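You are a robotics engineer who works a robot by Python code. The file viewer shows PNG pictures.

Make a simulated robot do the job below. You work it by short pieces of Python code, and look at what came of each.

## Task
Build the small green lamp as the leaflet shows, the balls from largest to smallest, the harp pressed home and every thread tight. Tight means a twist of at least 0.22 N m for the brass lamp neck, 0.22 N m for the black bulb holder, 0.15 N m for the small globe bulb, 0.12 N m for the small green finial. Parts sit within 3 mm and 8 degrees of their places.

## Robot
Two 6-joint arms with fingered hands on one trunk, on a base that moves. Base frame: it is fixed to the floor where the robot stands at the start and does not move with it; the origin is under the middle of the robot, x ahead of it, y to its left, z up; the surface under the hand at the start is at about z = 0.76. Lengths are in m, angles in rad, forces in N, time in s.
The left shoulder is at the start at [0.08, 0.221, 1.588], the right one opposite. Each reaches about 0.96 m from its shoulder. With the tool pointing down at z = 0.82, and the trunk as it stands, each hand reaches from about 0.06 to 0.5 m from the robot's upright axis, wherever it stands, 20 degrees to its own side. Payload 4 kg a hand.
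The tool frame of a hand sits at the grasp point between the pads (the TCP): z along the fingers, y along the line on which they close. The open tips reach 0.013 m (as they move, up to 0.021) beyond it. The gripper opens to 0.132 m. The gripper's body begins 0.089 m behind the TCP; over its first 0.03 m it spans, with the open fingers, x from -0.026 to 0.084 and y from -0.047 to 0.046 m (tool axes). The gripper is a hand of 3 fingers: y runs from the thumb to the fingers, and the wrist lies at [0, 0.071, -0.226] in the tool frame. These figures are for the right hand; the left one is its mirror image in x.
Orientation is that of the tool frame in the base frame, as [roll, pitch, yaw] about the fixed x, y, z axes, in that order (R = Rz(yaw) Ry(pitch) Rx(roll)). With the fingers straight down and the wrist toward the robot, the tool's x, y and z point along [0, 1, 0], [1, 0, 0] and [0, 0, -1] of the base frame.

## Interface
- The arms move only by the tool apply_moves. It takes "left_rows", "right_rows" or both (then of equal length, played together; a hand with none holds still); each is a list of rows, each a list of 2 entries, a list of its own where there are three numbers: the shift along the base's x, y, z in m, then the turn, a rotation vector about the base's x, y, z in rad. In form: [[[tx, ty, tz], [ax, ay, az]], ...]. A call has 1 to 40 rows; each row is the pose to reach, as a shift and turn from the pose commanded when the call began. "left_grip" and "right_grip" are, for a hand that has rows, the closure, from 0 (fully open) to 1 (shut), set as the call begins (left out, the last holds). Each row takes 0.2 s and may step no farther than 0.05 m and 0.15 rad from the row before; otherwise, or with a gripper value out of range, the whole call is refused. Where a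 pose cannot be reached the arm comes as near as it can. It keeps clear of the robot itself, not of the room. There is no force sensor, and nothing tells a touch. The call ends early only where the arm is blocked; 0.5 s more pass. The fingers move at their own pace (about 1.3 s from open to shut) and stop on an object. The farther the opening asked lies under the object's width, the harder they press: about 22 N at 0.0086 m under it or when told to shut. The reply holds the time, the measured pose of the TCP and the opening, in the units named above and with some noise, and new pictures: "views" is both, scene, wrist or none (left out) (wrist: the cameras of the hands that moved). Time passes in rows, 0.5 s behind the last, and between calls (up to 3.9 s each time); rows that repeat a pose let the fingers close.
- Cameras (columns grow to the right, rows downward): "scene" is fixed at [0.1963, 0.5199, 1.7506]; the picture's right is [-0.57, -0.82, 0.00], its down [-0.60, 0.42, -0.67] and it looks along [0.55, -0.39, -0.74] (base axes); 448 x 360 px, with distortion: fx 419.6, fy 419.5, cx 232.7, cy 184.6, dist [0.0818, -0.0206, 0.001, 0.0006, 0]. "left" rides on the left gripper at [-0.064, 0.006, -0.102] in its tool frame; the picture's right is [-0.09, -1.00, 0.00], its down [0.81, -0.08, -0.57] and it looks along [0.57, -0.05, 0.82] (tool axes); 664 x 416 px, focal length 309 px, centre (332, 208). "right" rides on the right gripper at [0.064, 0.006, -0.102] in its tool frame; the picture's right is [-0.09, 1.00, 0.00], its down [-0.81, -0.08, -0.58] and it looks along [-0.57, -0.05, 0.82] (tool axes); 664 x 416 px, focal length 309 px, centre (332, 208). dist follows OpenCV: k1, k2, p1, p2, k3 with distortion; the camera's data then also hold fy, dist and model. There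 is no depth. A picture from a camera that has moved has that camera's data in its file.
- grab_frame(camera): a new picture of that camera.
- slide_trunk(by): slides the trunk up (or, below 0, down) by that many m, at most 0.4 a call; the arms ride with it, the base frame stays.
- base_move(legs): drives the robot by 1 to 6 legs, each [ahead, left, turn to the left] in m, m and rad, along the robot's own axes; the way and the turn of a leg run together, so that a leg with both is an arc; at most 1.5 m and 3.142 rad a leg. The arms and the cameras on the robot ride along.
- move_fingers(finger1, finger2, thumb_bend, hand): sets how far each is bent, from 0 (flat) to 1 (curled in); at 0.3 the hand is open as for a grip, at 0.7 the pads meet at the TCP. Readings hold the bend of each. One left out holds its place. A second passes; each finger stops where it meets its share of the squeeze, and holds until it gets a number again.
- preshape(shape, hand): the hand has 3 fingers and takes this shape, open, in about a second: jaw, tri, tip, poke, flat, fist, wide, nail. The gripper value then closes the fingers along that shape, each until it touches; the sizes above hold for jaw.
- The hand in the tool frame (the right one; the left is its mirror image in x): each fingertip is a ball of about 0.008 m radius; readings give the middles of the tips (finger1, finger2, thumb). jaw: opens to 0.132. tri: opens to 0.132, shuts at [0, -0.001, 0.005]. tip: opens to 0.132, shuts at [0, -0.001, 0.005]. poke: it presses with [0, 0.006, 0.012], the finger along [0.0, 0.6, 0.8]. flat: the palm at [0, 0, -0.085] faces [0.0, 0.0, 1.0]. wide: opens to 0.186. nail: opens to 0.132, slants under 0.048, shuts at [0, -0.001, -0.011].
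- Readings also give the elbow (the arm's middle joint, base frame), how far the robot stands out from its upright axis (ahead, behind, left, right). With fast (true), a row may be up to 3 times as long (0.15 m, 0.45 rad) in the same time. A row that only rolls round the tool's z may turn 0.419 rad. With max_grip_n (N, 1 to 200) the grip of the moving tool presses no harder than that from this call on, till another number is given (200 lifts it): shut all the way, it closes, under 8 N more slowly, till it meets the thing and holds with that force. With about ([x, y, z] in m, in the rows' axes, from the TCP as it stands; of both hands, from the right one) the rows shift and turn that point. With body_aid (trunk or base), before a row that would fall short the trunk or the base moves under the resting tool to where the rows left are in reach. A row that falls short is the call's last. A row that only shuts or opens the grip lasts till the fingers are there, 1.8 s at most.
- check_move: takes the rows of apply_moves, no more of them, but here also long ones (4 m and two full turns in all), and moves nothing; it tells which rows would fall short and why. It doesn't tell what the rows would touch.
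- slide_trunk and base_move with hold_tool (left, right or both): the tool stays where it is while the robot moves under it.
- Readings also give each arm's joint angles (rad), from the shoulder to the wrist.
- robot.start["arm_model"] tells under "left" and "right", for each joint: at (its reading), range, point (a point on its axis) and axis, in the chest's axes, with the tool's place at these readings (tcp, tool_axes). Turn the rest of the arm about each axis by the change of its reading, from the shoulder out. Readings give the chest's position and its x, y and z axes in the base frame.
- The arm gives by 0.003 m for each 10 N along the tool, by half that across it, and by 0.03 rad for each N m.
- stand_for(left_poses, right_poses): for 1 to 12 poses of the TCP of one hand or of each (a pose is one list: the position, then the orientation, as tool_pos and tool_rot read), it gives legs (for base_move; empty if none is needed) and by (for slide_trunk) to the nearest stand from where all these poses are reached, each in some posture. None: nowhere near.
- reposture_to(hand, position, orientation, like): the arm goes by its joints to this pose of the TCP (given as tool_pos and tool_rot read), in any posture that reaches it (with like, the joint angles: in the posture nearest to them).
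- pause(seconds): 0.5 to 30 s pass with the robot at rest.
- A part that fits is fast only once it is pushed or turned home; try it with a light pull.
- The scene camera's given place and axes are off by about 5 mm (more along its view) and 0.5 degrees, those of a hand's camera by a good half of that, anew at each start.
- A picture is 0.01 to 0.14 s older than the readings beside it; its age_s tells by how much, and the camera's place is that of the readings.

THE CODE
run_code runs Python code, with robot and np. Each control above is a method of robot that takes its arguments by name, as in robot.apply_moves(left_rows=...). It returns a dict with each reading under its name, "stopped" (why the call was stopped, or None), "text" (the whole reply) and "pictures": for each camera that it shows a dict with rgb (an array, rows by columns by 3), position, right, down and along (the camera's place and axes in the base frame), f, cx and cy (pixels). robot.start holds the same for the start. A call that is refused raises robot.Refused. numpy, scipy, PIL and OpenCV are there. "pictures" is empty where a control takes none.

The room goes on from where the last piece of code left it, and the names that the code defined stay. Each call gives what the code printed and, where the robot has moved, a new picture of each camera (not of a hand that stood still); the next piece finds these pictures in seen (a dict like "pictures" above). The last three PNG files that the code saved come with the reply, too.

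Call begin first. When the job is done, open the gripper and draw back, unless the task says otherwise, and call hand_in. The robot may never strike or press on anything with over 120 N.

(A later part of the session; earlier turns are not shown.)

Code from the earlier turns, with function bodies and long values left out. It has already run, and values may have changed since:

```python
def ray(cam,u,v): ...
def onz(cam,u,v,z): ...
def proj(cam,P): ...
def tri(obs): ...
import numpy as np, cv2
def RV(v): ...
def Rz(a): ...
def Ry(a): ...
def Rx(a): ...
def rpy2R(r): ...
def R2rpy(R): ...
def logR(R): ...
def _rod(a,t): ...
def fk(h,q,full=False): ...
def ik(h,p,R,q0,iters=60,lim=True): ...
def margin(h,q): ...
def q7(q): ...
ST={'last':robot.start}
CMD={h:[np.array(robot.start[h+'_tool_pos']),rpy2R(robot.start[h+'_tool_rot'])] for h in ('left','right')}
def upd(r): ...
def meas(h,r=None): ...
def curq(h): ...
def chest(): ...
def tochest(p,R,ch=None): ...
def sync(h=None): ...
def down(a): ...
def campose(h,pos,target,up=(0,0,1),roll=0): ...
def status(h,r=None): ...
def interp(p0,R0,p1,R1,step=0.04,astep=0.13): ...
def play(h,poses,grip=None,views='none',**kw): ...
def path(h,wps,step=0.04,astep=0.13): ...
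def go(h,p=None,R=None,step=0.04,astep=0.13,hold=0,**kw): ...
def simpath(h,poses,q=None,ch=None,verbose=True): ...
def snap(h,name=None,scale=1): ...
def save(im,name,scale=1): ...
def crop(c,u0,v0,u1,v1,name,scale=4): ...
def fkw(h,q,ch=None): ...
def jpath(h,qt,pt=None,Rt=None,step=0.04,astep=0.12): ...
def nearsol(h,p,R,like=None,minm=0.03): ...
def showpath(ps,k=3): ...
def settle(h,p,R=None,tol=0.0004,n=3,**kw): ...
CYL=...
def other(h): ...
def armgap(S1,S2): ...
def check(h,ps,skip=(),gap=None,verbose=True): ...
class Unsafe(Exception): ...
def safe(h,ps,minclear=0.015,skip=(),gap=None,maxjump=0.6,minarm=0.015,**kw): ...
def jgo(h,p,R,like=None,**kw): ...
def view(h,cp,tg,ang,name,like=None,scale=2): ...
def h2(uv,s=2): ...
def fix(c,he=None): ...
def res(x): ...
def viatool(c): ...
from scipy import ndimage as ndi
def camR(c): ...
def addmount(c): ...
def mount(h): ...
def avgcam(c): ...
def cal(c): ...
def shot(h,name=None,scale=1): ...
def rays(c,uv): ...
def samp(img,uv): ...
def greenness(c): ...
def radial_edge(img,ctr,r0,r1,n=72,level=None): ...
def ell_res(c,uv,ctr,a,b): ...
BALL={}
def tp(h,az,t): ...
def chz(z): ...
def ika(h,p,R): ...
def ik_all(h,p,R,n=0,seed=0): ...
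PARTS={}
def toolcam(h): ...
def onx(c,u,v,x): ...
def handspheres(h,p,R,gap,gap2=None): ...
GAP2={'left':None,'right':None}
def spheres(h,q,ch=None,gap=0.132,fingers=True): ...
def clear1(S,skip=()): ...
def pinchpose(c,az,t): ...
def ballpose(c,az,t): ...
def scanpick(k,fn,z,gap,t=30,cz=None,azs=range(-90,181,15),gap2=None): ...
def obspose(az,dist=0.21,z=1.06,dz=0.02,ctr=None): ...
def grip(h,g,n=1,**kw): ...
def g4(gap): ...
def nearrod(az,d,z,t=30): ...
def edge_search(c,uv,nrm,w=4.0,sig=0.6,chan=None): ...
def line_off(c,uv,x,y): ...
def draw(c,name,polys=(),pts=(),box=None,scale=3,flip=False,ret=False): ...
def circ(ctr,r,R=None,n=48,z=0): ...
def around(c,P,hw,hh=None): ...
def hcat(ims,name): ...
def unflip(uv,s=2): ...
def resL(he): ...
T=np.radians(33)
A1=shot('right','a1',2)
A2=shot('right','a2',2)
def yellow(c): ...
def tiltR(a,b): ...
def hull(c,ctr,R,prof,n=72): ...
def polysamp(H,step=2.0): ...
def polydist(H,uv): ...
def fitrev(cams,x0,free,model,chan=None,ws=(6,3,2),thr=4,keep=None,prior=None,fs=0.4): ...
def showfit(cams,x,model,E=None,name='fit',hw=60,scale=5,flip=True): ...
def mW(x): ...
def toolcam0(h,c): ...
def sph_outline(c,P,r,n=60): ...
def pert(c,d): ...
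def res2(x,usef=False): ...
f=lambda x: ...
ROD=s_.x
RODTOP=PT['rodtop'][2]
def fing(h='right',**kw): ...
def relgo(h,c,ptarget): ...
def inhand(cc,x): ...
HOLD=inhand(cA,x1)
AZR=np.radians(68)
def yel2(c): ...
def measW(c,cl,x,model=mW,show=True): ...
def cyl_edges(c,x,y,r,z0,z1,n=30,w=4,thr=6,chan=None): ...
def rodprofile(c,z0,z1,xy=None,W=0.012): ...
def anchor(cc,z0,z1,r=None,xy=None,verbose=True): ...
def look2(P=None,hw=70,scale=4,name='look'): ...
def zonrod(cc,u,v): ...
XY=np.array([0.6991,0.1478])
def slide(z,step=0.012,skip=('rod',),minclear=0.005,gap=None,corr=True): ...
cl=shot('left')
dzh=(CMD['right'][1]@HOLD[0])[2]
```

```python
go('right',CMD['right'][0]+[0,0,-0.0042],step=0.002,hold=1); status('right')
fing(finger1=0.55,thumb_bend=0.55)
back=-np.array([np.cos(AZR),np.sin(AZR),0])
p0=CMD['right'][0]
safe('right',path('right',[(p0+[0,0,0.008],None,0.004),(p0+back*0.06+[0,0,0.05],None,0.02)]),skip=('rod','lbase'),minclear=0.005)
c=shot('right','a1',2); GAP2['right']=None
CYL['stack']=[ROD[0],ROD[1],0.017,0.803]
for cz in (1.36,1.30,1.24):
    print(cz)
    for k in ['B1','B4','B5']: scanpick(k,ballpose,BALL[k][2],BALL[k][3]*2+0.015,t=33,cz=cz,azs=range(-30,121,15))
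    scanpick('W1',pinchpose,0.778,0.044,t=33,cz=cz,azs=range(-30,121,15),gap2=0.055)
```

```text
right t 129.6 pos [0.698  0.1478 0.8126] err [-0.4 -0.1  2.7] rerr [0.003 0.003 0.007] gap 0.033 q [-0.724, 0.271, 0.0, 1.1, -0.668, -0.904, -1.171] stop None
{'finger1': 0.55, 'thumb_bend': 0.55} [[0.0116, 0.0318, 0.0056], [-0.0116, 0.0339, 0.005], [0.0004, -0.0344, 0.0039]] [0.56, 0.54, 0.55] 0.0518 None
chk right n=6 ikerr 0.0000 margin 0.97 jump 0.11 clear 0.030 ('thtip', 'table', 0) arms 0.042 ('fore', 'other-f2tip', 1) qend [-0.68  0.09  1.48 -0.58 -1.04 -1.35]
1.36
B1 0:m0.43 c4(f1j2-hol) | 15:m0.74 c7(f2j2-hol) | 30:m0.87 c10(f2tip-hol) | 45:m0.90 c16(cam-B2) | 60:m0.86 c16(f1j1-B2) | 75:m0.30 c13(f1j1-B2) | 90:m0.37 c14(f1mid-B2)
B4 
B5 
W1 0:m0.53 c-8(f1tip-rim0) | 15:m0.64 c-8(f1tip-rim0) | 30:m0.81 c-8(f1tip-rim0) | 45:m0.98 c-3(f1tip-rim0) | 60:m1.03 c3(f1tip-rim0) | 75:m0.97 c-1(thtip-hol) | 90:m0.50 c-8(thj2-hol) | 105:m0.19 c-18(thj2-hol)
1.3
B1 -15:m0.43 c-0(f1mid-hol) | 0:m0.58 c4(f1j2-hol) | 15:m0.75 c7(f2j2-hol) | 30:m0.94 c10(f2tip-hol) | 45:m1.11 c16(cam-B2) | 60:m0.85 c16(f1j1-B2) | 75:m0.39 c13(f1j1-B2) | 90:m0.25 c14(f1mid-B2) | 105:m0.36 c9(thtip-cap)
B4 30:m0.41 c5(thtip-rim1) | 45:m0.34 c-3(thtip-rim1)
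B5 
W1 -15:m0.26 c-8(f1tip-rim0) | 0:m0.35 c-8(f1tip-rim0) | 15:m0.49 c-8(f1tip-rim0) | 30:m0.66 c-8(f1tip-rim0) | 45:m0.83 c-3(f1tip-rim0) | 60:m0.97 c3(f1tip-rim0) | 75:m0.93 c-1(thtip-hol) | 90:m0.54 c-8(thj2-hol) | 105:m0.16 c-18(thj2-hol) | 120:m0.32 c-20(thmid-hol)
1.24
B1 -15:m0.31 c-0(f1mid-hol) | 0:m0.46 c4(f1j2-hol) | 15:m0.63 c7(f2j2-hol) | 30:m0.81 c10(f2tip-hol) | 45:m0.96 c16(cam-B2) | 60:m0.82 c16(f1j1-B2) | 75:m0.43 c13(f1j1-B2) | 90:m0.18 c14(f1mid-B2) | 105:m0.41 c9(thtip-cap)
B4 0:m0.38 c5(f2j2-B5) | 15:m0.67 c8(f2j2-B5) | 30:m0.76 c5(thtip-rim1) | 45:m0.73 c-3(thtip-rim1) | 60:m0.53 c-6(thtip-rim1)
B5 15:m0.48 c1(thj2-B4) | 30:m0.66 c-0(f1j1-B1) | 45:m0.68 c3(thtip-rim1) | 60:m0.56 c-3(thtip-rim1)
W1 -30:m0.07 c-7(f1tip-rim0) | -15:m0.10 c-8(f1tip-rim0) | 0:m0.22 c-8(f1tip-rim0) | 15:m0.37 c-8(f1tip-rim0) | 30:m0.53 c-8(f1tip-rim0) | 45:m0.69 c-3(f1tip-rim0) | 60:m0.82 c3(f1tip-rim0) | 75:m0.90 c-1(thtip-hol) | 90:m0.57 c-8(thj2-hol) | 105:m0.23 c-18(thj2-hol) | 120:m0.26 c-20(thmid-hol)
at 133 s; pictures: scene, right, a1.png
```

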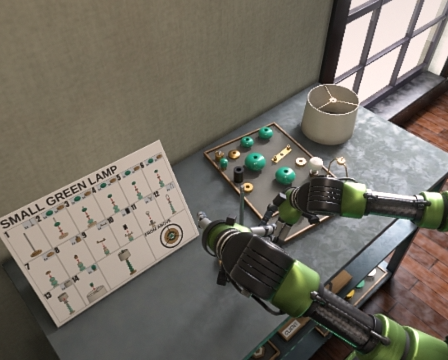

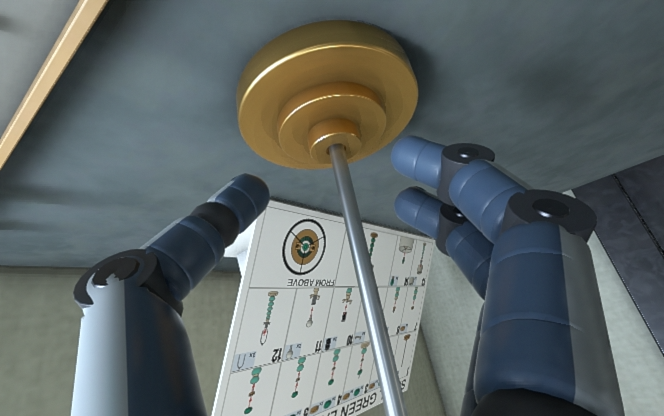

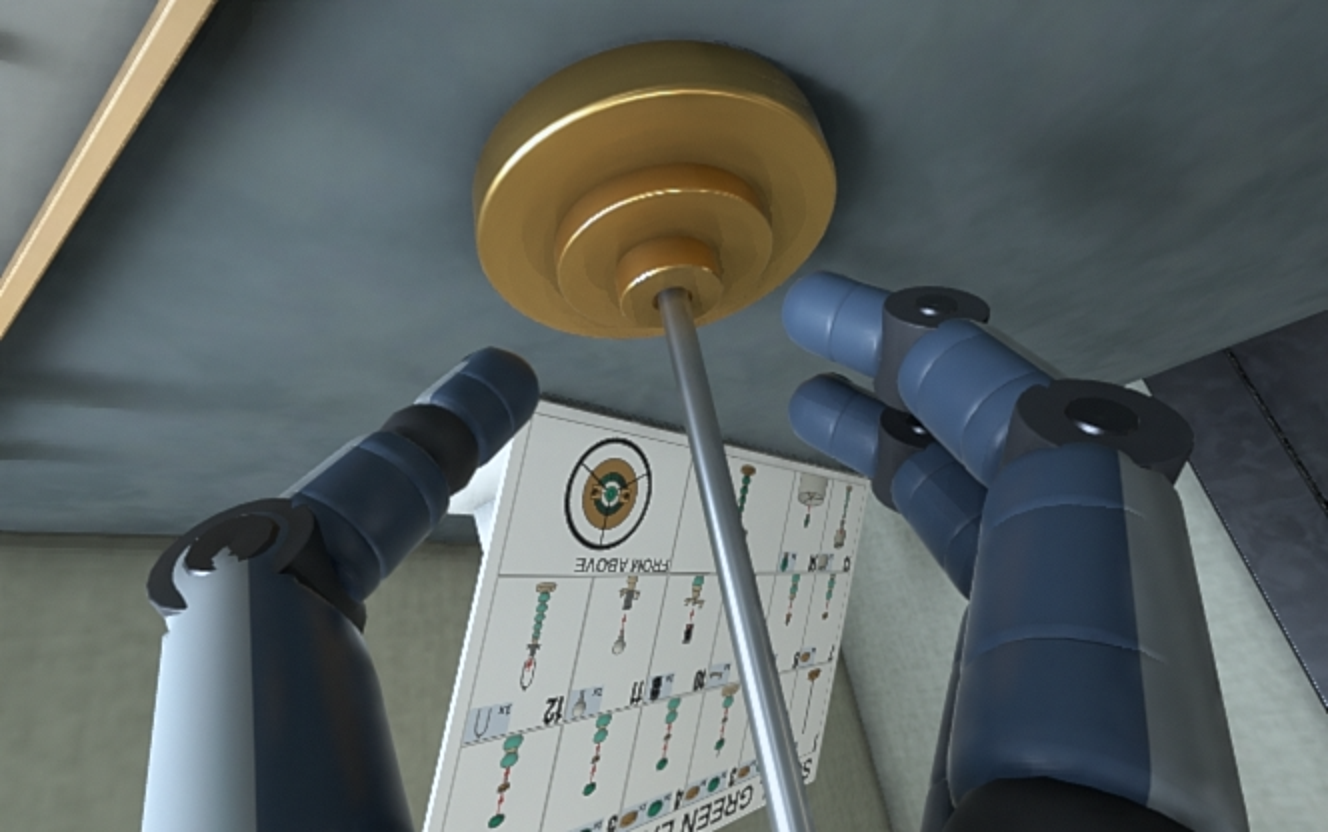

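```python
def trunk(z,hold=None):
    by=z-chest()[0][2]; kw={} if hold is None else {'hold_tool':hold}
    rng=ST['last']['trunk travel left (down, up)']; by=float(np.clip(by,rng[0],rng[1]))
    r=upd(robot.slide_trunk(by=by,**kw)); sync(); print('trunk',r['chest position'],r['stopped']); return r
AZ=np.radians(52); gb=0.066+0.016
pb,Rb=ballpose(BALL['B1'][:3],AZ,T)
safe('right',path('right',[((0.70,0.02,0.96),None),((0.80,-0.06,1.06),Rb)]))
grip('right',g4(gb),max_grip_n=15)
trunk(1.34); status('left'); print(ST['last']['left_elbow'])
safe('right',path('right',[(pb+[0,0,0.13],Rb),(pb+[0,0,0.065],Rb)])); status('right')
c=shot('right','a1',2)
```

```text
chk right n=9 ikerr 0.0000 margin 0.64 jump 0.10 clear 0.043 ('f2tip', 'rod', 0) arms 0.101 ('fore', 'other-f2tip', 0) qend [-0.28  0.18  1.92 -0.38 -1.32 -1.92]
trunk [0.1823, -0.0688, 1.3405] None
left t 138.1 pos [0.6183 0.2211 0.9363] err [0. 0. 0.] rerr [0. 0. 0.] gap 0.1317 q [0.45, -0.312, 0.0, 2.304, 0.586, -1.037, -2.719] stop None
[0.1651, 0.1179, 0.9748]
chk right n=7 ikerr 0.0000 margin 0.72 jump 0.14 clear 0.030 ('f1tip', 'B1', 6) arms 0.269 ('upper', 'other-upper', 0) qend [-0.11  0.51  1.22 -0.31 -0.9  -1.95]
right t 140.0 pos [ 0.96   -0.0991  0.8555] err [-0.6  0.1 -2. ] rerr [ 0.001 -0.002  0.005] gap 0.0818 q [-0.103, 0.49, 0.0, 1.244, -0.304, -0.902, -1.957] stop None
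at 140 s; pictures: scene, right, left, a1.png
```

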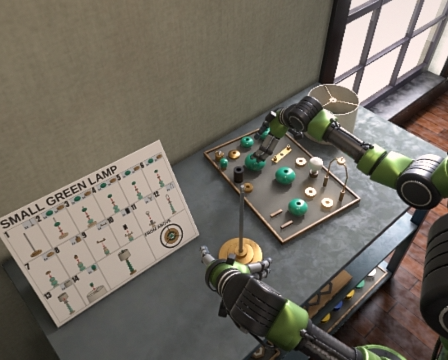

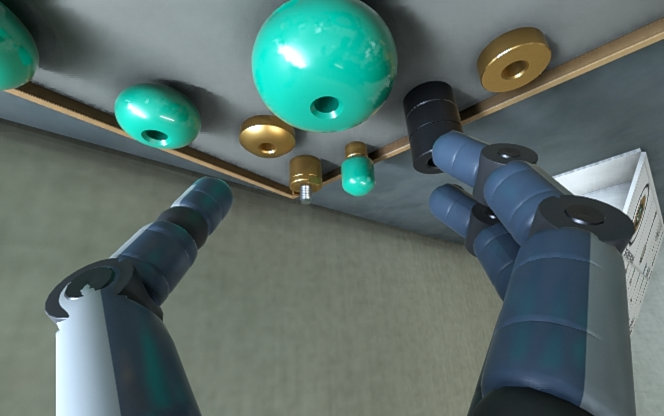

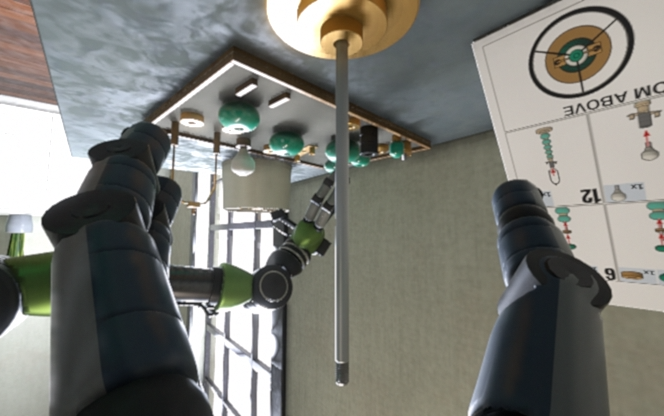

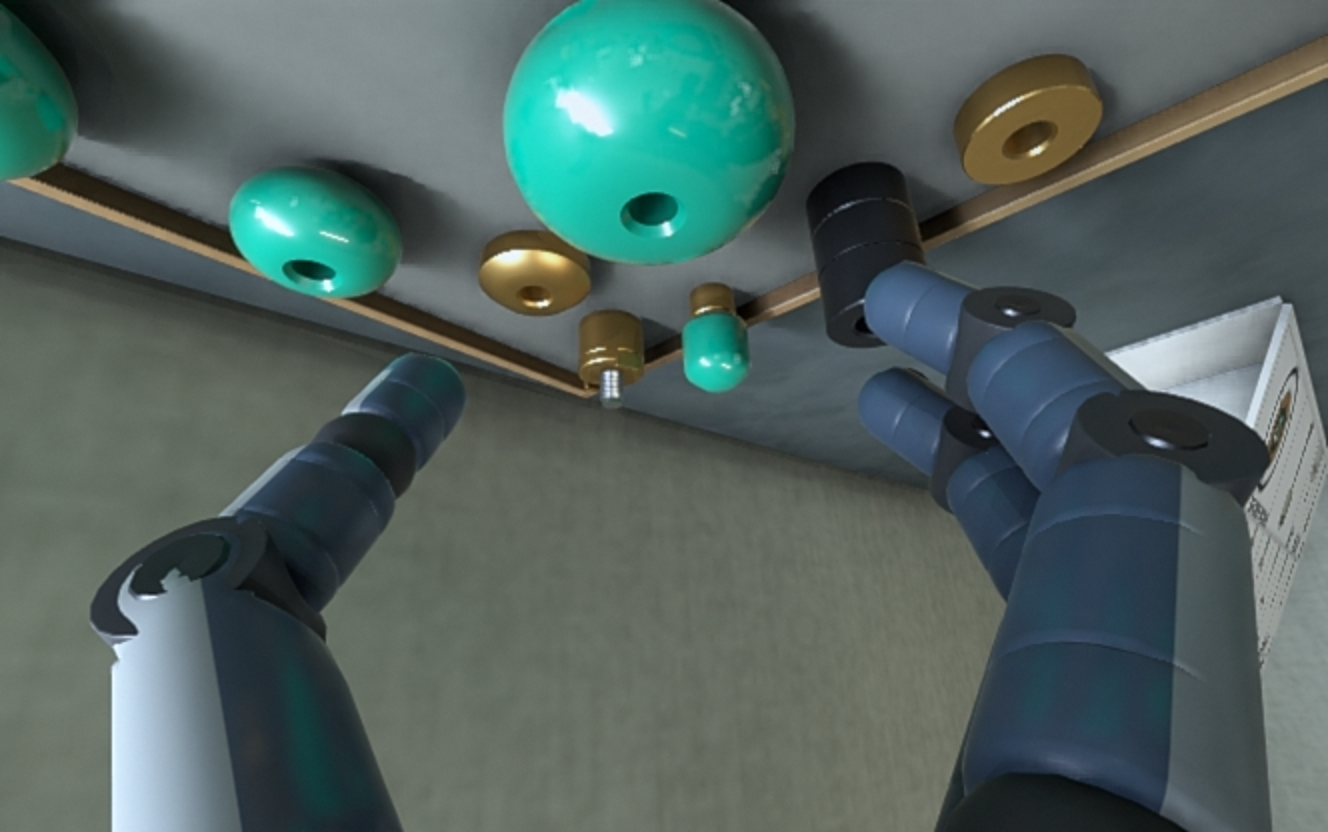

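```python
def green(c):
    im=c['rgb'].astype(float); return im[...,1]-im[...,0]
def mB(x): # x,y,zc,ta,tb,a,b,rh
    a,b,rh=x[5:8]; th0=np.arccos(rh/a); th=np.linspace(-th0,th0,21); hh=b*np.sin(th0)
    return x[:3],tiltR(x[3],x[4]),[([(a*np.cos(t),b*np.sin(t)) for t in th],True),([(rh,hh)],False)]
c1=c
safe('right',path('right',[(CMD['right'][0]+[0,0,-0.033],None)],step=0.015),skip=('B1',),minclear=0.01); c=shot('right')
xB=np.r_[BALL['B1'][:3],0,0,0.033,0.0235,0.0068]
cams=[cal(c1),cal(c)]
xB,e,E=fitrev(cams,xB,[0,1,2,5,6,7],mB,green); print(xB,e)
for cc in cams: print(fitrev([cc],xB,[0,1,2],mB,green,ws=(3,2))[:2])
showfit(cams,xB,mB,hw=100,scale=3)
```

```text
chk right n=3 ikerr 0.0000 margin 1.06 jump 0.05 clear 0.022 ('f2tip', 'hol', 2) arms 0.283 ('upper', 'other-upper', 0) qend [-0.1   0.51  1.13 -0.33 -0.81 -1.91]
[ 0.9614 -0.1005  0.7893  0.      0.      0.0315  0.0261  0.0069] 0.5135695847167199
(array([ 0.9606, -0.1009,  0.7901,  0.    ,  0.    ,  0.0315,  0.0261,  0.0069]), 0.3089055759988639)
(array([ 0.9632, -0.0998,  0.7873,  0.    ,  0.    ,  0.0315,  0.0261,  0.0069]), 0.381747250346649)
at 141 s; pictures: scene, right, fit.png
```

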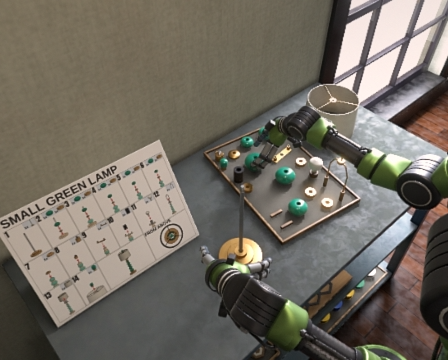

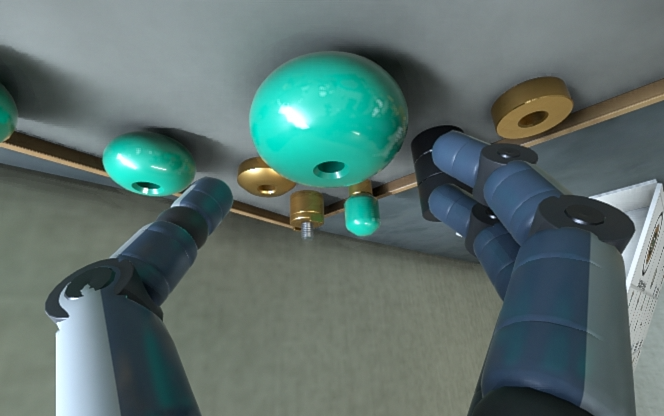

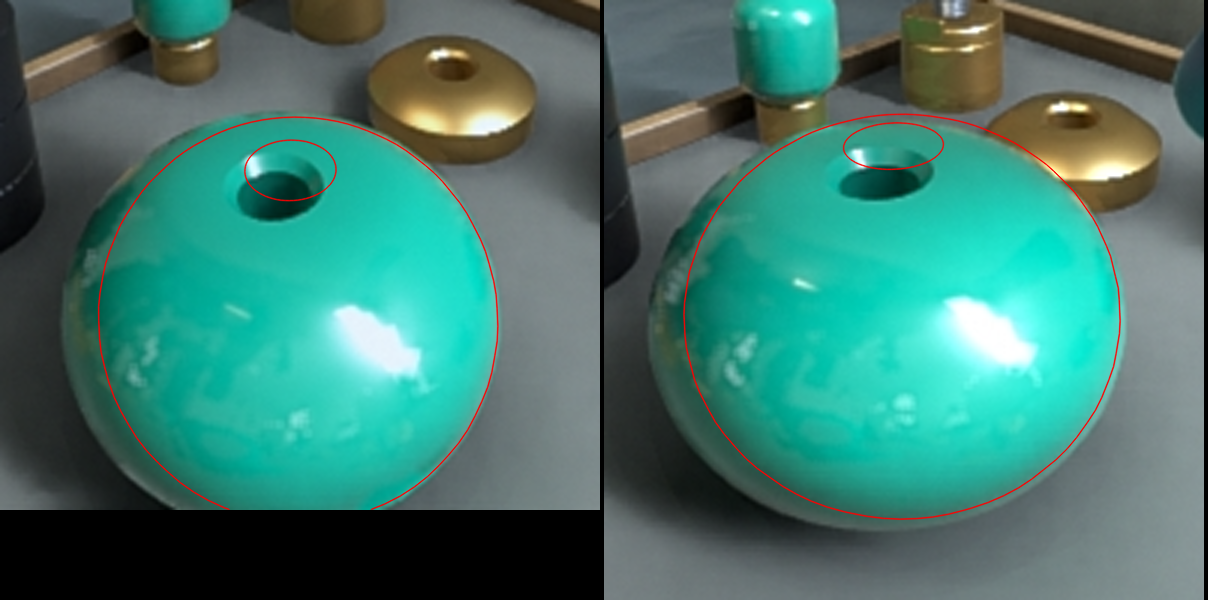

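```python
xB=np.r_[0.9616,-0.0978,0.7895,0,0,0.0345,0.0245,0.0068]
xB,e,E=fitrev(cams,xB,[0,1,2,5,6,7],mB,None,ws=(4,3,2),thr=2.5); print(xB,e)
for cc in cams: print(fitrev([cc],xB,[0,1,2],mB,None,ws=(3,2),thr=2.5)[:2])
showfit(cams,xB,mB,hw=100,scale=3)
```

```text
[ 0.9626 -0.0954  0.7856  0.      0.      0.0356  0.0257  0.004 ] 0.42050307026164546
(array([ 0.9622, -0.0954,  0.7858,  0.    ,  0.    ,  0.0356,  0.0257,  0.004 ]), 0.17997416798191068)
(array([ 0.9627, -0.0957,  0.7858,  0.    ,  0.    ,  0.0356,  0.0257,  0.004 ]), 0.2450541177391159)
at 141 s; pictures: fit.png
```

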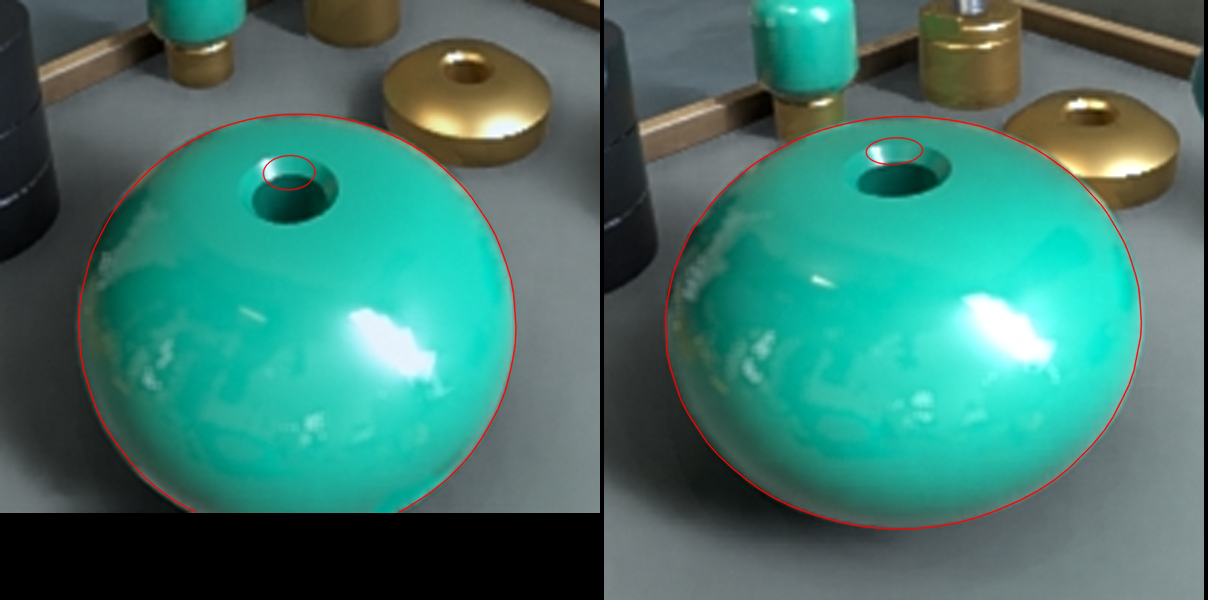

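```python
FLOOR=0.7665
def mB(x): # x,y,zc,ta,tb,a,b,hh,rh
    a,b,hh,rh=x[5:9]; th0=np.arcsin(min(hh/b,0.999)); th=np.linspace(-th0,th0,21)
    return x[:3],tiltR(x[3],x[4]),[([(a*np.cos(t),b*np.sin(t)) for t in th],True),([(rh,hh)],False)]
xB=np.r_[0.9616,-0.0975,0.7885,0,0,0.0345,0.0245,0.022,0.0073]
pri=lambda x:np.array([(x[2]-x[7]-FLOOR)*20000])
xB,e,E=fitrev(cams,xB,[0,1,2,5,6,7,8],mB,None,ws=(4,3,2),thr=2.5,prior=pri,fs=1.0); print(xB,e)
for cc in cams: print(fitrev([cc],xB,[0,1,2],mB,None,ws=(3,2),thr=2.5)[:2])
showfit(cams,xB,mB,hw=100,scale=3)
```

```text
[ 0.9624 -0.0957  0.7859  0.      0.      0.0356  0.0255  0.0224  0.0078] 0.4173902514019119
(array([ 0.9621, -0.0956,  0.786 ,  0.    ,  0.    ,  0.0356,  0.0255,  0.0224,  0.0078]), 0.17328487495484524)
(array([ 0.9625, -0.0959,  0.7859,  0.    ,  0.    ,  0.0356,  0.0255,  0.0224,  0.0078]), 0.19686318734289898)
at 141 s; pictures: fit.png
```

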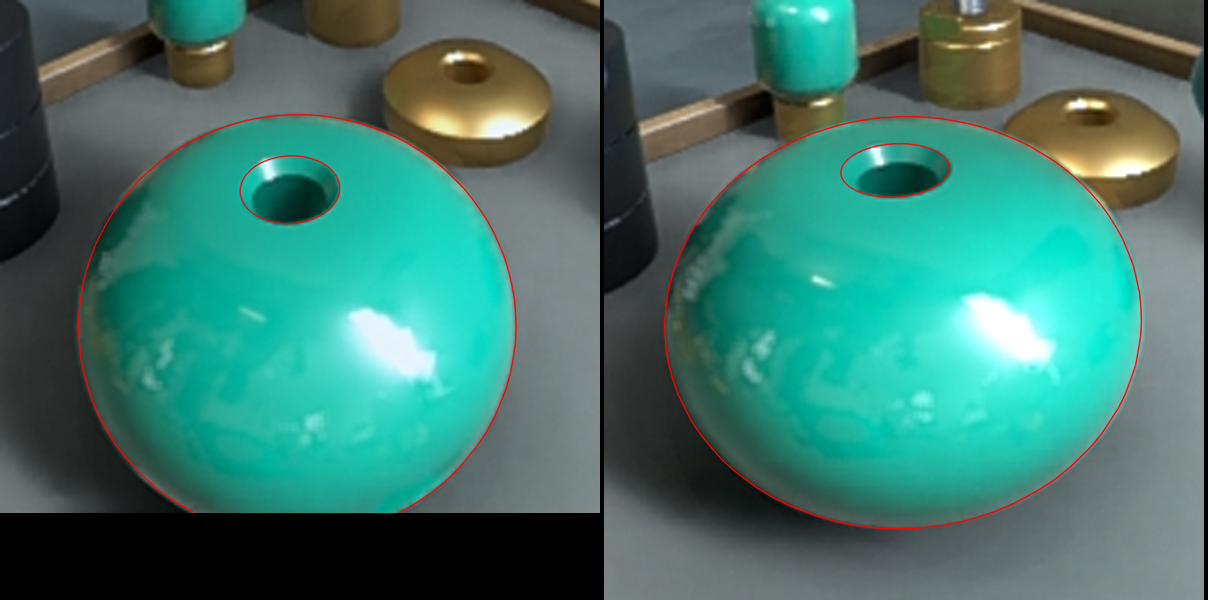

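```python
xB=np.r_[0.961,-0.0975,FLOOR+0.022,0,0,0.0347,0.0249,0.022,0.0076]
xB,e,E=fitrev([cal(c)],xB,[0,1],mB,None,ws=(4,3,2),thr=2.5); print(xB,e)
grip('right',g4(0.084))
GB=np.array([0,0,0.0045])
pb=xB[:3]-Rb@GB; pc=relgo('right',c,pb); print(pb,pc)
safe('right',path('right',[(pc,None)],step=0.008),skip=('B1',),minclear=0.006); status('right')
c=shot('right'); cA=cal(c); x1,e,E=fitrev([cA],xB,[0,1,2],mB,None,ws=(4,3,2),thr=2.5); p_,R_=cA['tool']; print(x1[:3],e,'in tool',R_.T@(x1[:3]-p_))
```

```text
[ 0.9604 -0.0983  0.7885  0.      0.      0.0347  0.0249  0.022   0.0076] 0.2963638641214743
[ 0.9589 -0.1003  0.7923] [ 0.9594 -0.0991  0.794 ]
chk right n=4 ikerr 0.0000 margin 0.99 jump 0.05 clear 0.008 ('f1tip', 'table', 3) arms 0.283 ('upper', 'other-upper', 0) qend [-0.11  0.51  1.03 -0.37 -0.73 -1.86]
right t 142.9 pos [ 0.9587 -0.0996  0.7934] err [-0.7 -0.5 -0.6] rerr [ 0.001 -0.002  0.002] gap 0.0837 q [-0.103, 0.494, 0.0, 1.056, -0.36, -0.728, -1.873] stop None
[ 0.9606 -0.0976  0.7885] 0.2752471829312668 in tool [ 0.     -0.0001  0.0061]
at 143 s; pictures: scene, right
```

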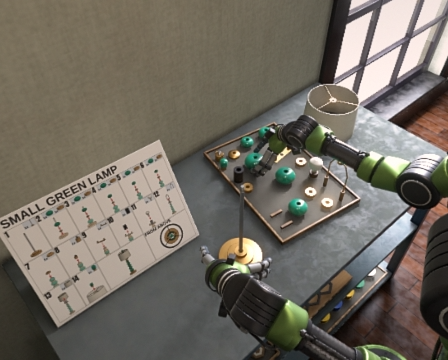

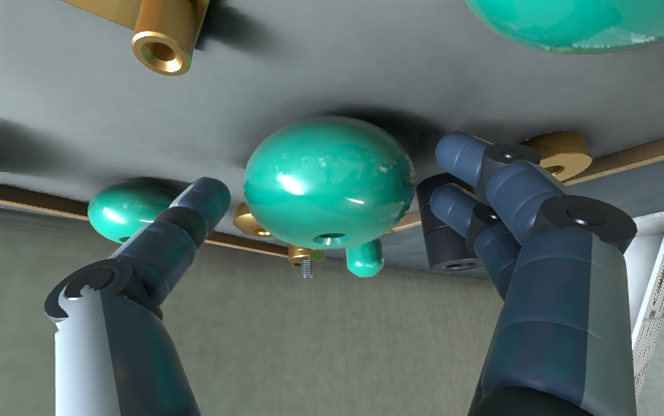

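```python
go('right',CMD['right'][0]+Rb@np.array([0,0,0.002]),hold=1)
r=grip('right',g4(0.052),n=2,max_grip_n=15); print(r['right_fingertips'],r['right_finger_gap'])
go('right',CMD['right'][0]+[0,0,0.03],step=0.006); status('right'); print(ST['last']['right_fingertips'])
c=shot('right'); cA=cal(c); p_,R_=cA['tool']; x1[:3]=p_+R_@GB
x1,e,E=fitrev([cA],x1,[0,1,2,3,4],mB,None,ws=(4,3,2),thr=2.5); print(x1[:5],e,'in tool',R_.T@(x1[:3]-p_)); showfit([cA],x1,mB,hw=130,scale=3)
```

```text
[[0.0116, 0.0384, 0.0053], [-0.012, 0.04, 0.0042], [-0.0003, -0.0388, 0.0046]] 0.0618
right t 146.2 pos [ 0.9597 -0.0983  0.8212] err [-0.3 -0.1 -1.2] rerr [ 0.001 -0.002  0.001] gap 0.0615 q [-0.105, 0.489, 0.0, 1.147, -0.333, -0.81, -1.911] stop None
[[0.0116, 0.0384, 0.0053], [-0.012, 0.04, 0.0042], [-0.0003, -0.0388, 0.0046]]
[ 0.9602 -0.0969  0.8188 -0.0635  0.044 ] 0.29565963037364185 in tool [-0.0004  0.0009  0.0026]
at 146 s; pictures: scene, right, fit.png
```

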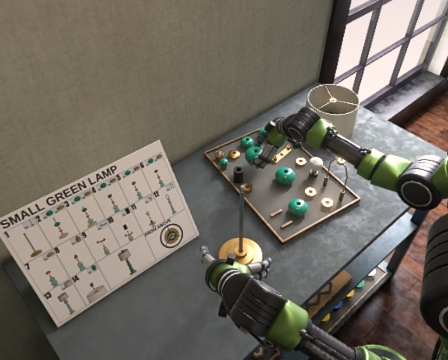

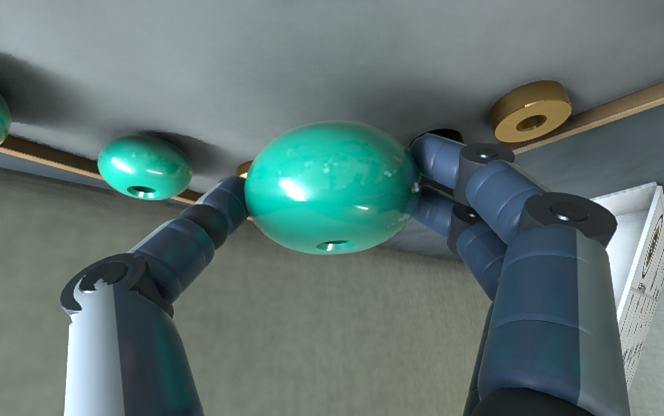

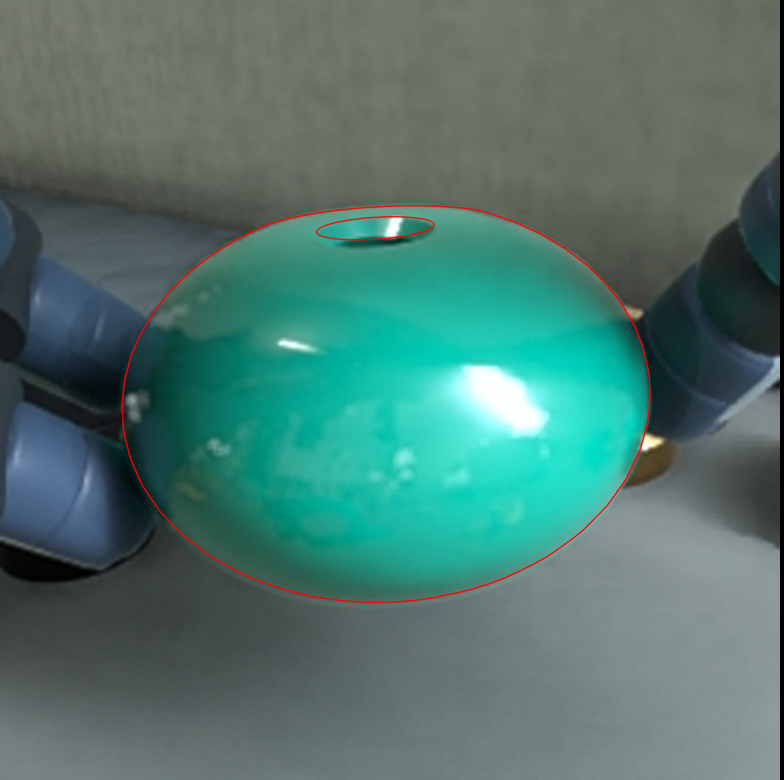

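```python
PARTS.pop('B1',None); HOLD=(np.array([-0.0003,0.0009,0.003]),Rb.T)
def carry_to_rod(hh,hold,Rr,gap,above=0.012,tz=1.47):
    p0=CMD['right'][0]
    safe('right',path('right',[((p0[0],p0[1],0.90),None,0.02),((0.82,-0.02,0.98),Rr,0.03)]),gap=gap,minclear=0.005)
    if abs(chest()[0][2]-tz)>0.01: trunk(tz)
    pr=np.array([ROD[0],ROD[1],RODTOP+above+hh])-Rr@hold
    safe('right',path('right',[((0.77,0.05,pr[2]+0.02),Rr,0.03),(pr+[0,0,0.015],Rr,0.025),(pr,Rr,0.01)]),gap=gap,minclear=0.008); status('right')
Rr=tp('right',AZR,T)
carry_to_rod(0.022,HOLD[0],Rr,0.064)
c,cl=look2(hw=80)
```

```text
chk right n=10 ikerr 0.0000 margin 0.67 jump 0.11 clear 0.034 ('f2tip', 'hol', 0) arms 0.256 ('f2j2', 'other-f2tip', 9) qend [-0.26  0.33  1.87 -0.15 -1.34 -2.19]
trunk [0.1814, -0.0689, 1.4701] None
chk right n=10 ikerr 0.0000 margin 0.55 jump 0.07 clear 0.036 ('f1tip', 'rod', 9) arms 0.075 ('f1j2', 'other-f2tip', 9) qend [-0.71  0.3   1.86 -0.48 -1.42 -1.82]
right t 153.6 pos [0.6988 0.1437 1.0953] err [0.2 0.3 0.8] rerr [-0.004 -0.004  0.003] gap 0.0613 q [-0.716, 0.291, 0.0, 1.883, -0.489, -1.428, -1.829] stop None
at 154 s; pictures: scene, right, left, look.png
```

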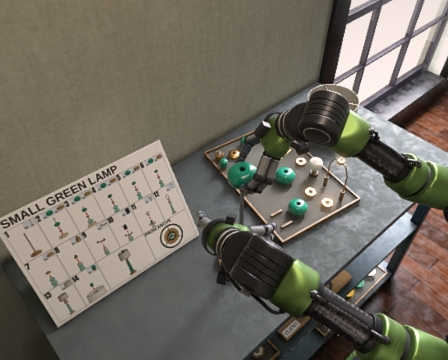

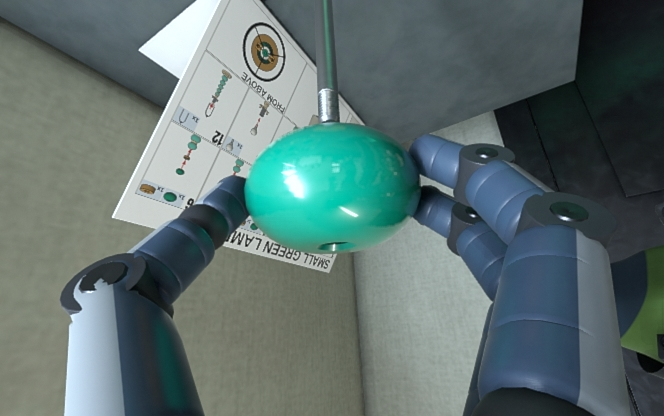

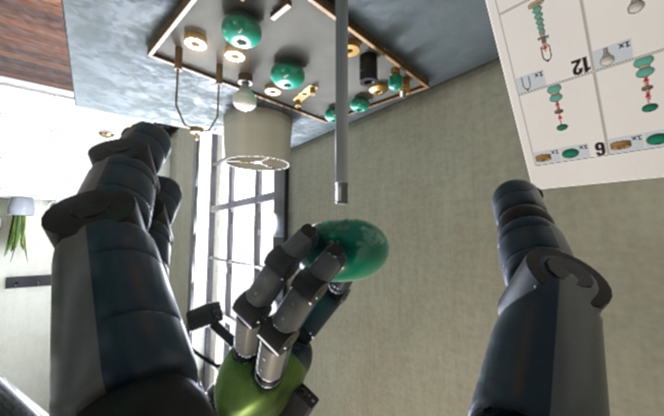

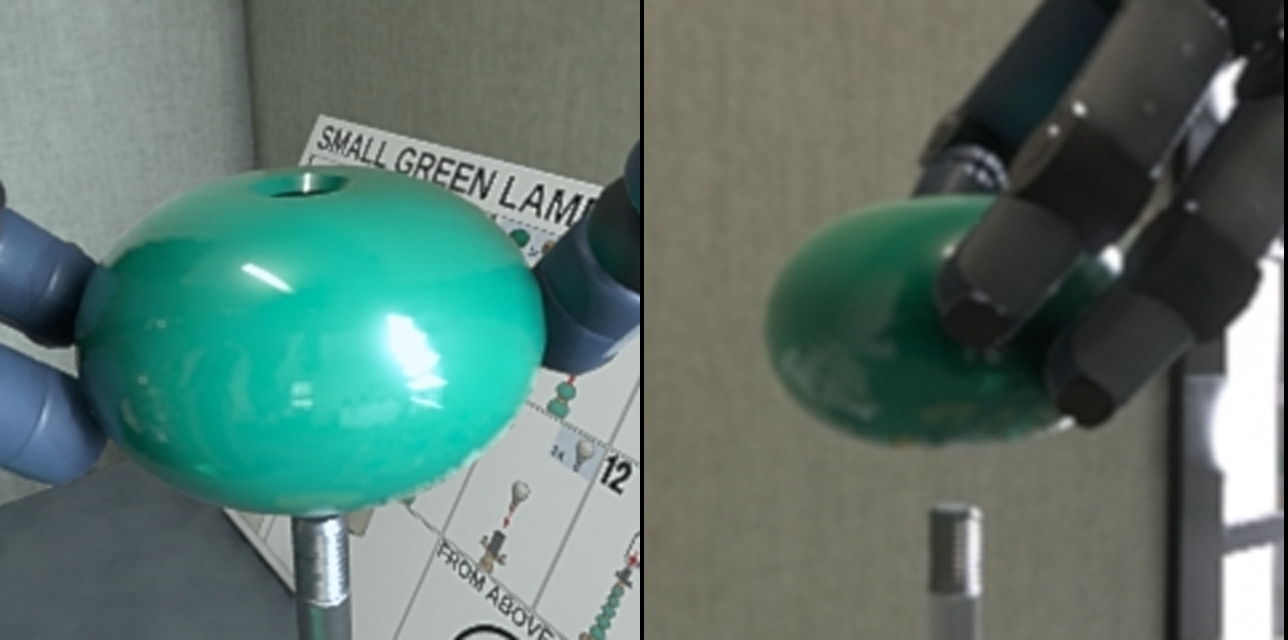

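```python
def anchorz(b,ztop=None,xy=None):
    ztop=RODTOP if ztop is None else ztop; xy=ROD[:2] if xy is None else xy
    zz=np.arange(ztop-0.005,ztop+0.005,0.0001); v=np.array(b['right'])
    P=np.array([np.array([xy[0],xy[1],z])+v*t for z in zz for t in np.linspace(-0.003,0.003,7)]); uv=proj(b,P); im=b['rgb'].astype(float)
    pf=np.stack([samp(im[...,k],uv).reshape(len(zz),-1) for k in range(3)],2)
    g=np.linalg.norm(ndi.gaussian_filter1d(pf,4,axis=0,order=1),axis=2).mean(1); dz=zz[g.argmax()]-ztop
    d=dict(b); d['position']=b['position']-np.array([0,0,dz]); print('  anchor z %.2f'%(dz*1000)); return d
def measB(c,cl,x0,free=(0,1,2,3,4),show=True,z=True):
    a=anchor(cal(c),RODTOP-0.05,RODTOP-0.02); b=anchor(cal(cl),RODTOP-0.045,RODTOP-0.018)
    if z: b=anchorz(b)
    p_,R_=a['tool']; x=x0.copy(); x[:3]=p_+R_@HOLD[0]; x[3:5]=0
    keep=lambda c,e,n,pi: np.full(len(e),not(c['hand']=='left' and pi==1))
    x,e,E=fitrev([a,b],x,[0,1,2],mB,None,ws=(4,3),thr=2.5,keep=keep)
    x,e,E=fitrev([a,b],x,free,mB,None,ws=(3,2,2),thr=2.5,keep=keep)
    bot=x[:3]-tiltR(x[3],x[4])[:,2]*x[7]; off=bot-[ROD[0],ROD[1],RODTOP]
    print('  fit',x,e,'\n  bottom offset mm',off*1000,'in tool',R_.T@(x[:3]-p_))
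    if show: showfit([a,b],x,mB,None,hw=100,scale=3)
    return x,off
x1,off=measB(c,cl,xB,free=range(9))
```

```text
anchor right shift -0.43 width 10.60
  anchor left shift 0.82 width 10.50
  anchor z 0.40
  fit [ 0.6983  0.1458  1.0936 -0.0725 -0.0025  0.035   0.0241  0.0217  0.0076] 0.38013667071084 
  bottom offset mm [-0.1569 -1.2089 13.8994] in tool [-0.0009  0.0008  0.0028]
at 154 s; pictures: fit.png
```

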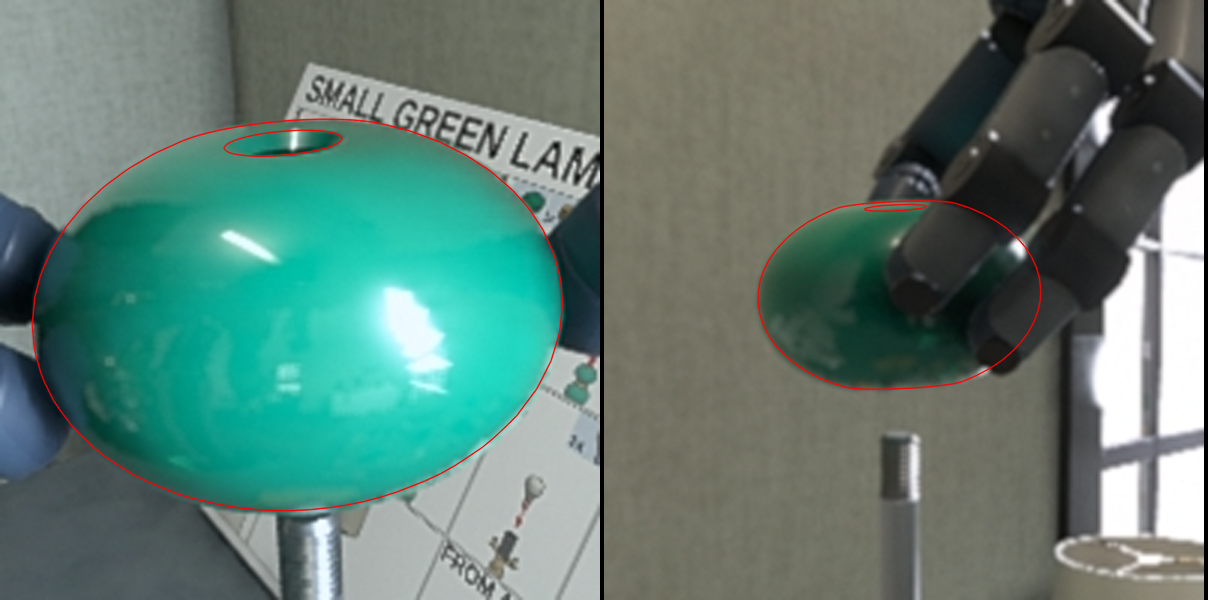

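```python
def mB(x): # x,y,zc,ta,tb,a,b,hh,rh,n,rb,cd
    a,b,hh,rh,n,rb,cd=x[5:12]; th0=np.arcsin(min((hh/b),0.9999)**(n/2)); th=np.linspace(-th0,th0,25)
    pf=[(a*np.abs(np.cos(t))**(2/n),b*np.sign(t)*np.abs(np.sin(t))**(2/n)) for t in th]
    return x[:3],tiltR(x[3],x[4]),[(pf,True),([(rh,hh)],False)]
x0=np.r_[0.9606,-0.098,0.7885,0,0,0.0347,0.0235,0.022,0.0076,2.1,0.006,0.002]
def mBf(x):
    x=x.copy(); x[2]=FLOOR+x[7]; return mB(x)
for cc in cams:
    xs,e,E=fitrev([cc],x0,[0,1,5,6,7,8,9],mBf,None,ws=(4,3,2,1.5),thr=2.5); print(xs,e)
xs[2]=FLOOR+xs[7]
showfit([cams[1]],xs,mB,E,hw=95,scale=6)
```

```text
[ 0.9605 -0.0974  0.7885  0.      0.      0.0348  0.0248  0.022   0.0077  2.0479  0.006   0.002 ] 0.11067458975651334
[ 0.9607 -0.098   0.7885  0.      0.      0.0346  0.0237  0.0217  0.0077  2.1232  0.006   0.002 ] 0.15240570834342293
at 154 s; pictures: fit.png
```

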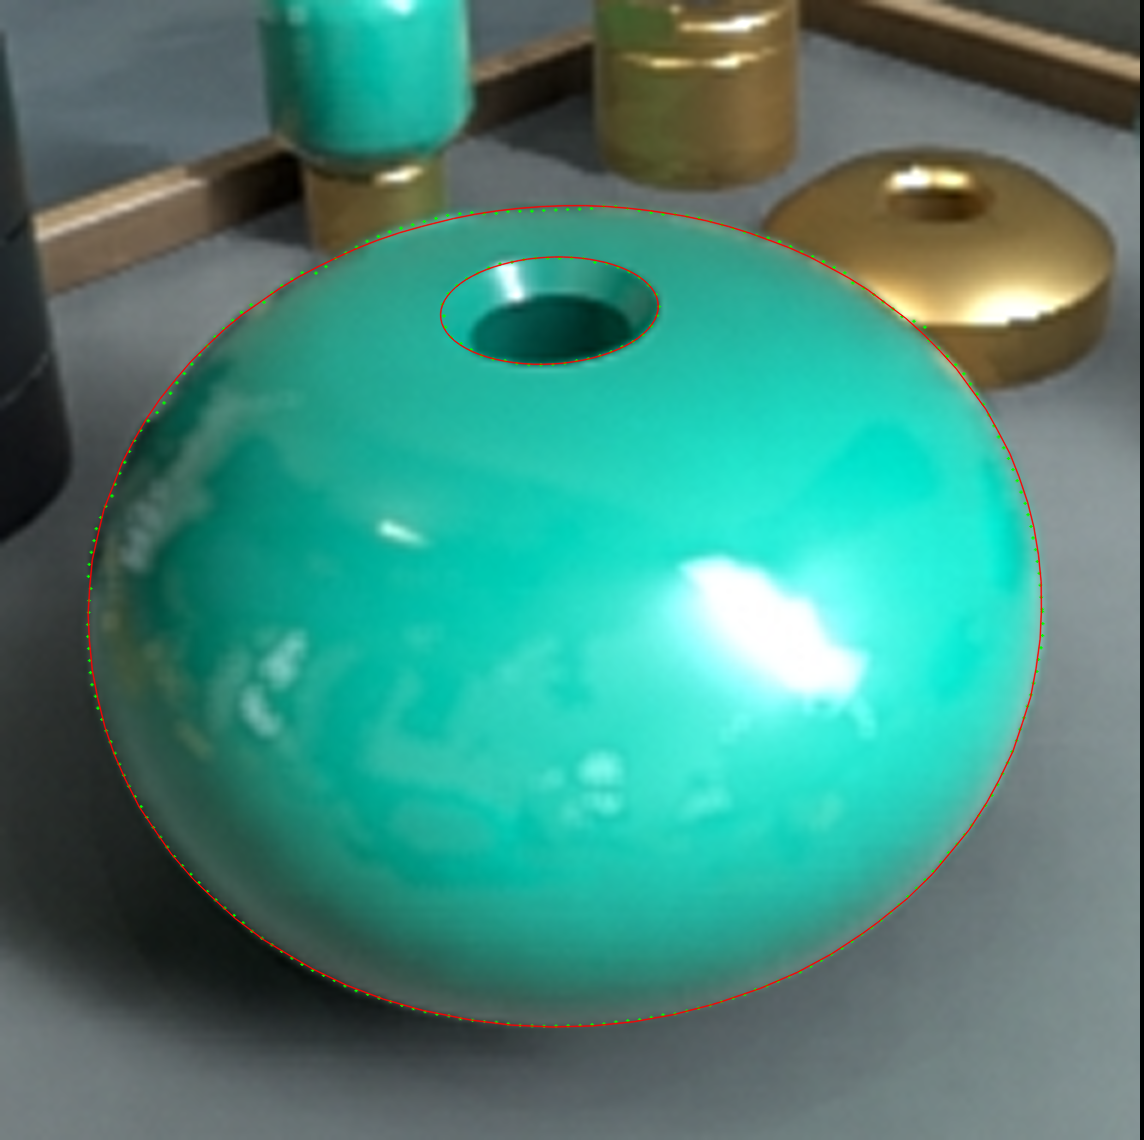

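```python
def hhB(x): a,b,rh,n=x[5],x[6],x[8],x[9]; return b*(1-(rh/a)**n)**(1/n)
def mB(x): # x,y,zc,ta,tb,a,b,(hh unused),rh,n
    a,b,rh,n=x[5],x[6],x[8],x[9]; hh=hhB(x); th0=np.arccos((rh/a)**(n/2)); th=np.linspace(-th0,th0,25)
    pf=[(a*np.abs(np.cos(t))**(2/n),b*np.sign(t)*np.abs(np.sin(t))**(2/n)) for t in th]
    return x[:3],tiltR(x[3],x[4]),[(pf,True),([(rh,hh)],False)]
def mBf(x):
    x=x.copy(); x[2]=FLOOR+hhB(x); return mB(x)
x0=np.r_[0.9606,-0.098,0.7885,0,0,0.0347,0.0225,0.022,0.0076,2.25]
for cc in cams:
    xs,e,E=fitrev([cc],x0,[0,1,5,6,8,9],mBf,None,ws=(4,3,2,1.5),thr=2.5); print(xs,hhB(xs),e)
xs[7]=hhB(xs); xB=xs.copy()
x1,off=measB(c,cl,xB,free=[0,1,2,3,4,5,6])
```

```text
[ 0.9608 -0.097   0.7885  0.      0.      0.0348  0.0221  0.022   0.0077  2.3159] 0.021783103764561662 0.172216531226411
[ 0.9609 -0.0977  0.7885  0.      0.      0.0346  0.0219  0.022   0.0077  2.3735] 0.0216196137203332 0.1817287758334487
  anchor right shift -0.43 width 10.60
  anchor left shift 0.82 width 10.50
  anchor z 0.40
  fit [ 0.6984  0.1458  1.0933 -0.0709  0.0069  0.0346  0.0222  0.0216  0.0077  2.3735] 0.5371568060977552 
  bottom offset mm [-0.2665 -1.1878 13.6856] in tool [-0.0008  0.0007  0.0031]
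at 154 s; pictures: fit.png
```

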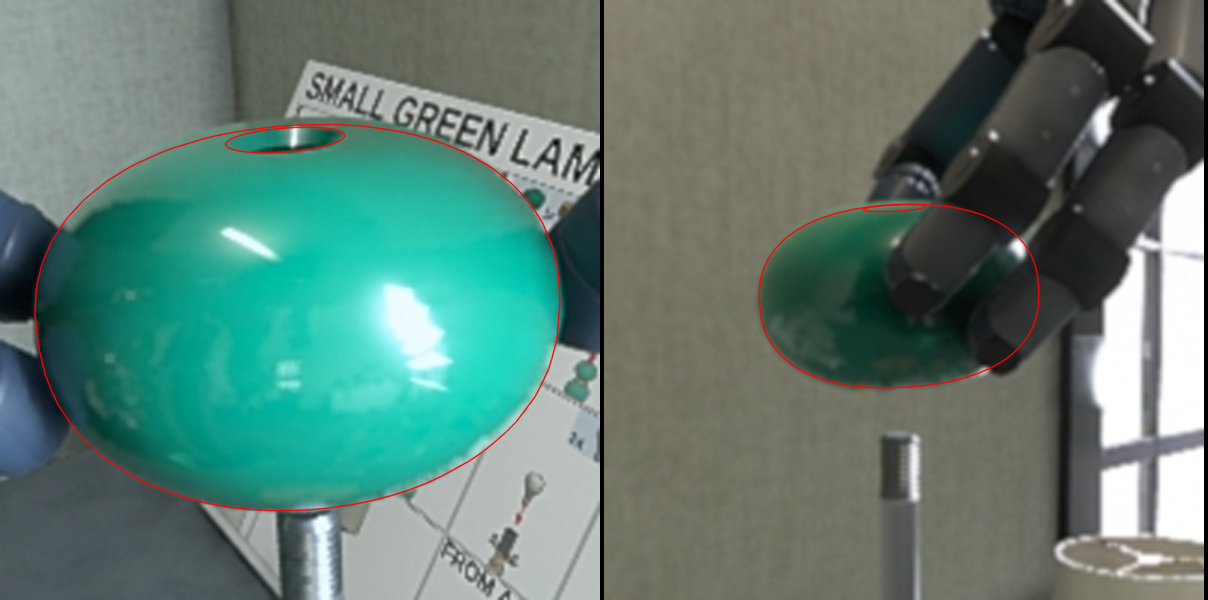

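```python
LOG=[]
_shot=shot
def shot(h,name=None,scale=1):
    c=_shot(h,name,scale); LOG.append(c); return c
cprev=(c,cl)
safe('right',path('right',[(CMD['right'][0]+[0,0,0.07],None)],step=0.02),gap=0.064)
c,cl=look2(hw=80)
```

```text
chk right n=4 ikerr 0.0000 margin 0.42 jump 0.04 clear 0.048 ('f1tip', 'rod', 0) arms 0.081 ('f1j2', 'other-f2tip', 0) qend [-0.71  0.4   1.95 -0.48 -1.58 -1.91]
at 155 s; pictures: scene, right, look.png
```

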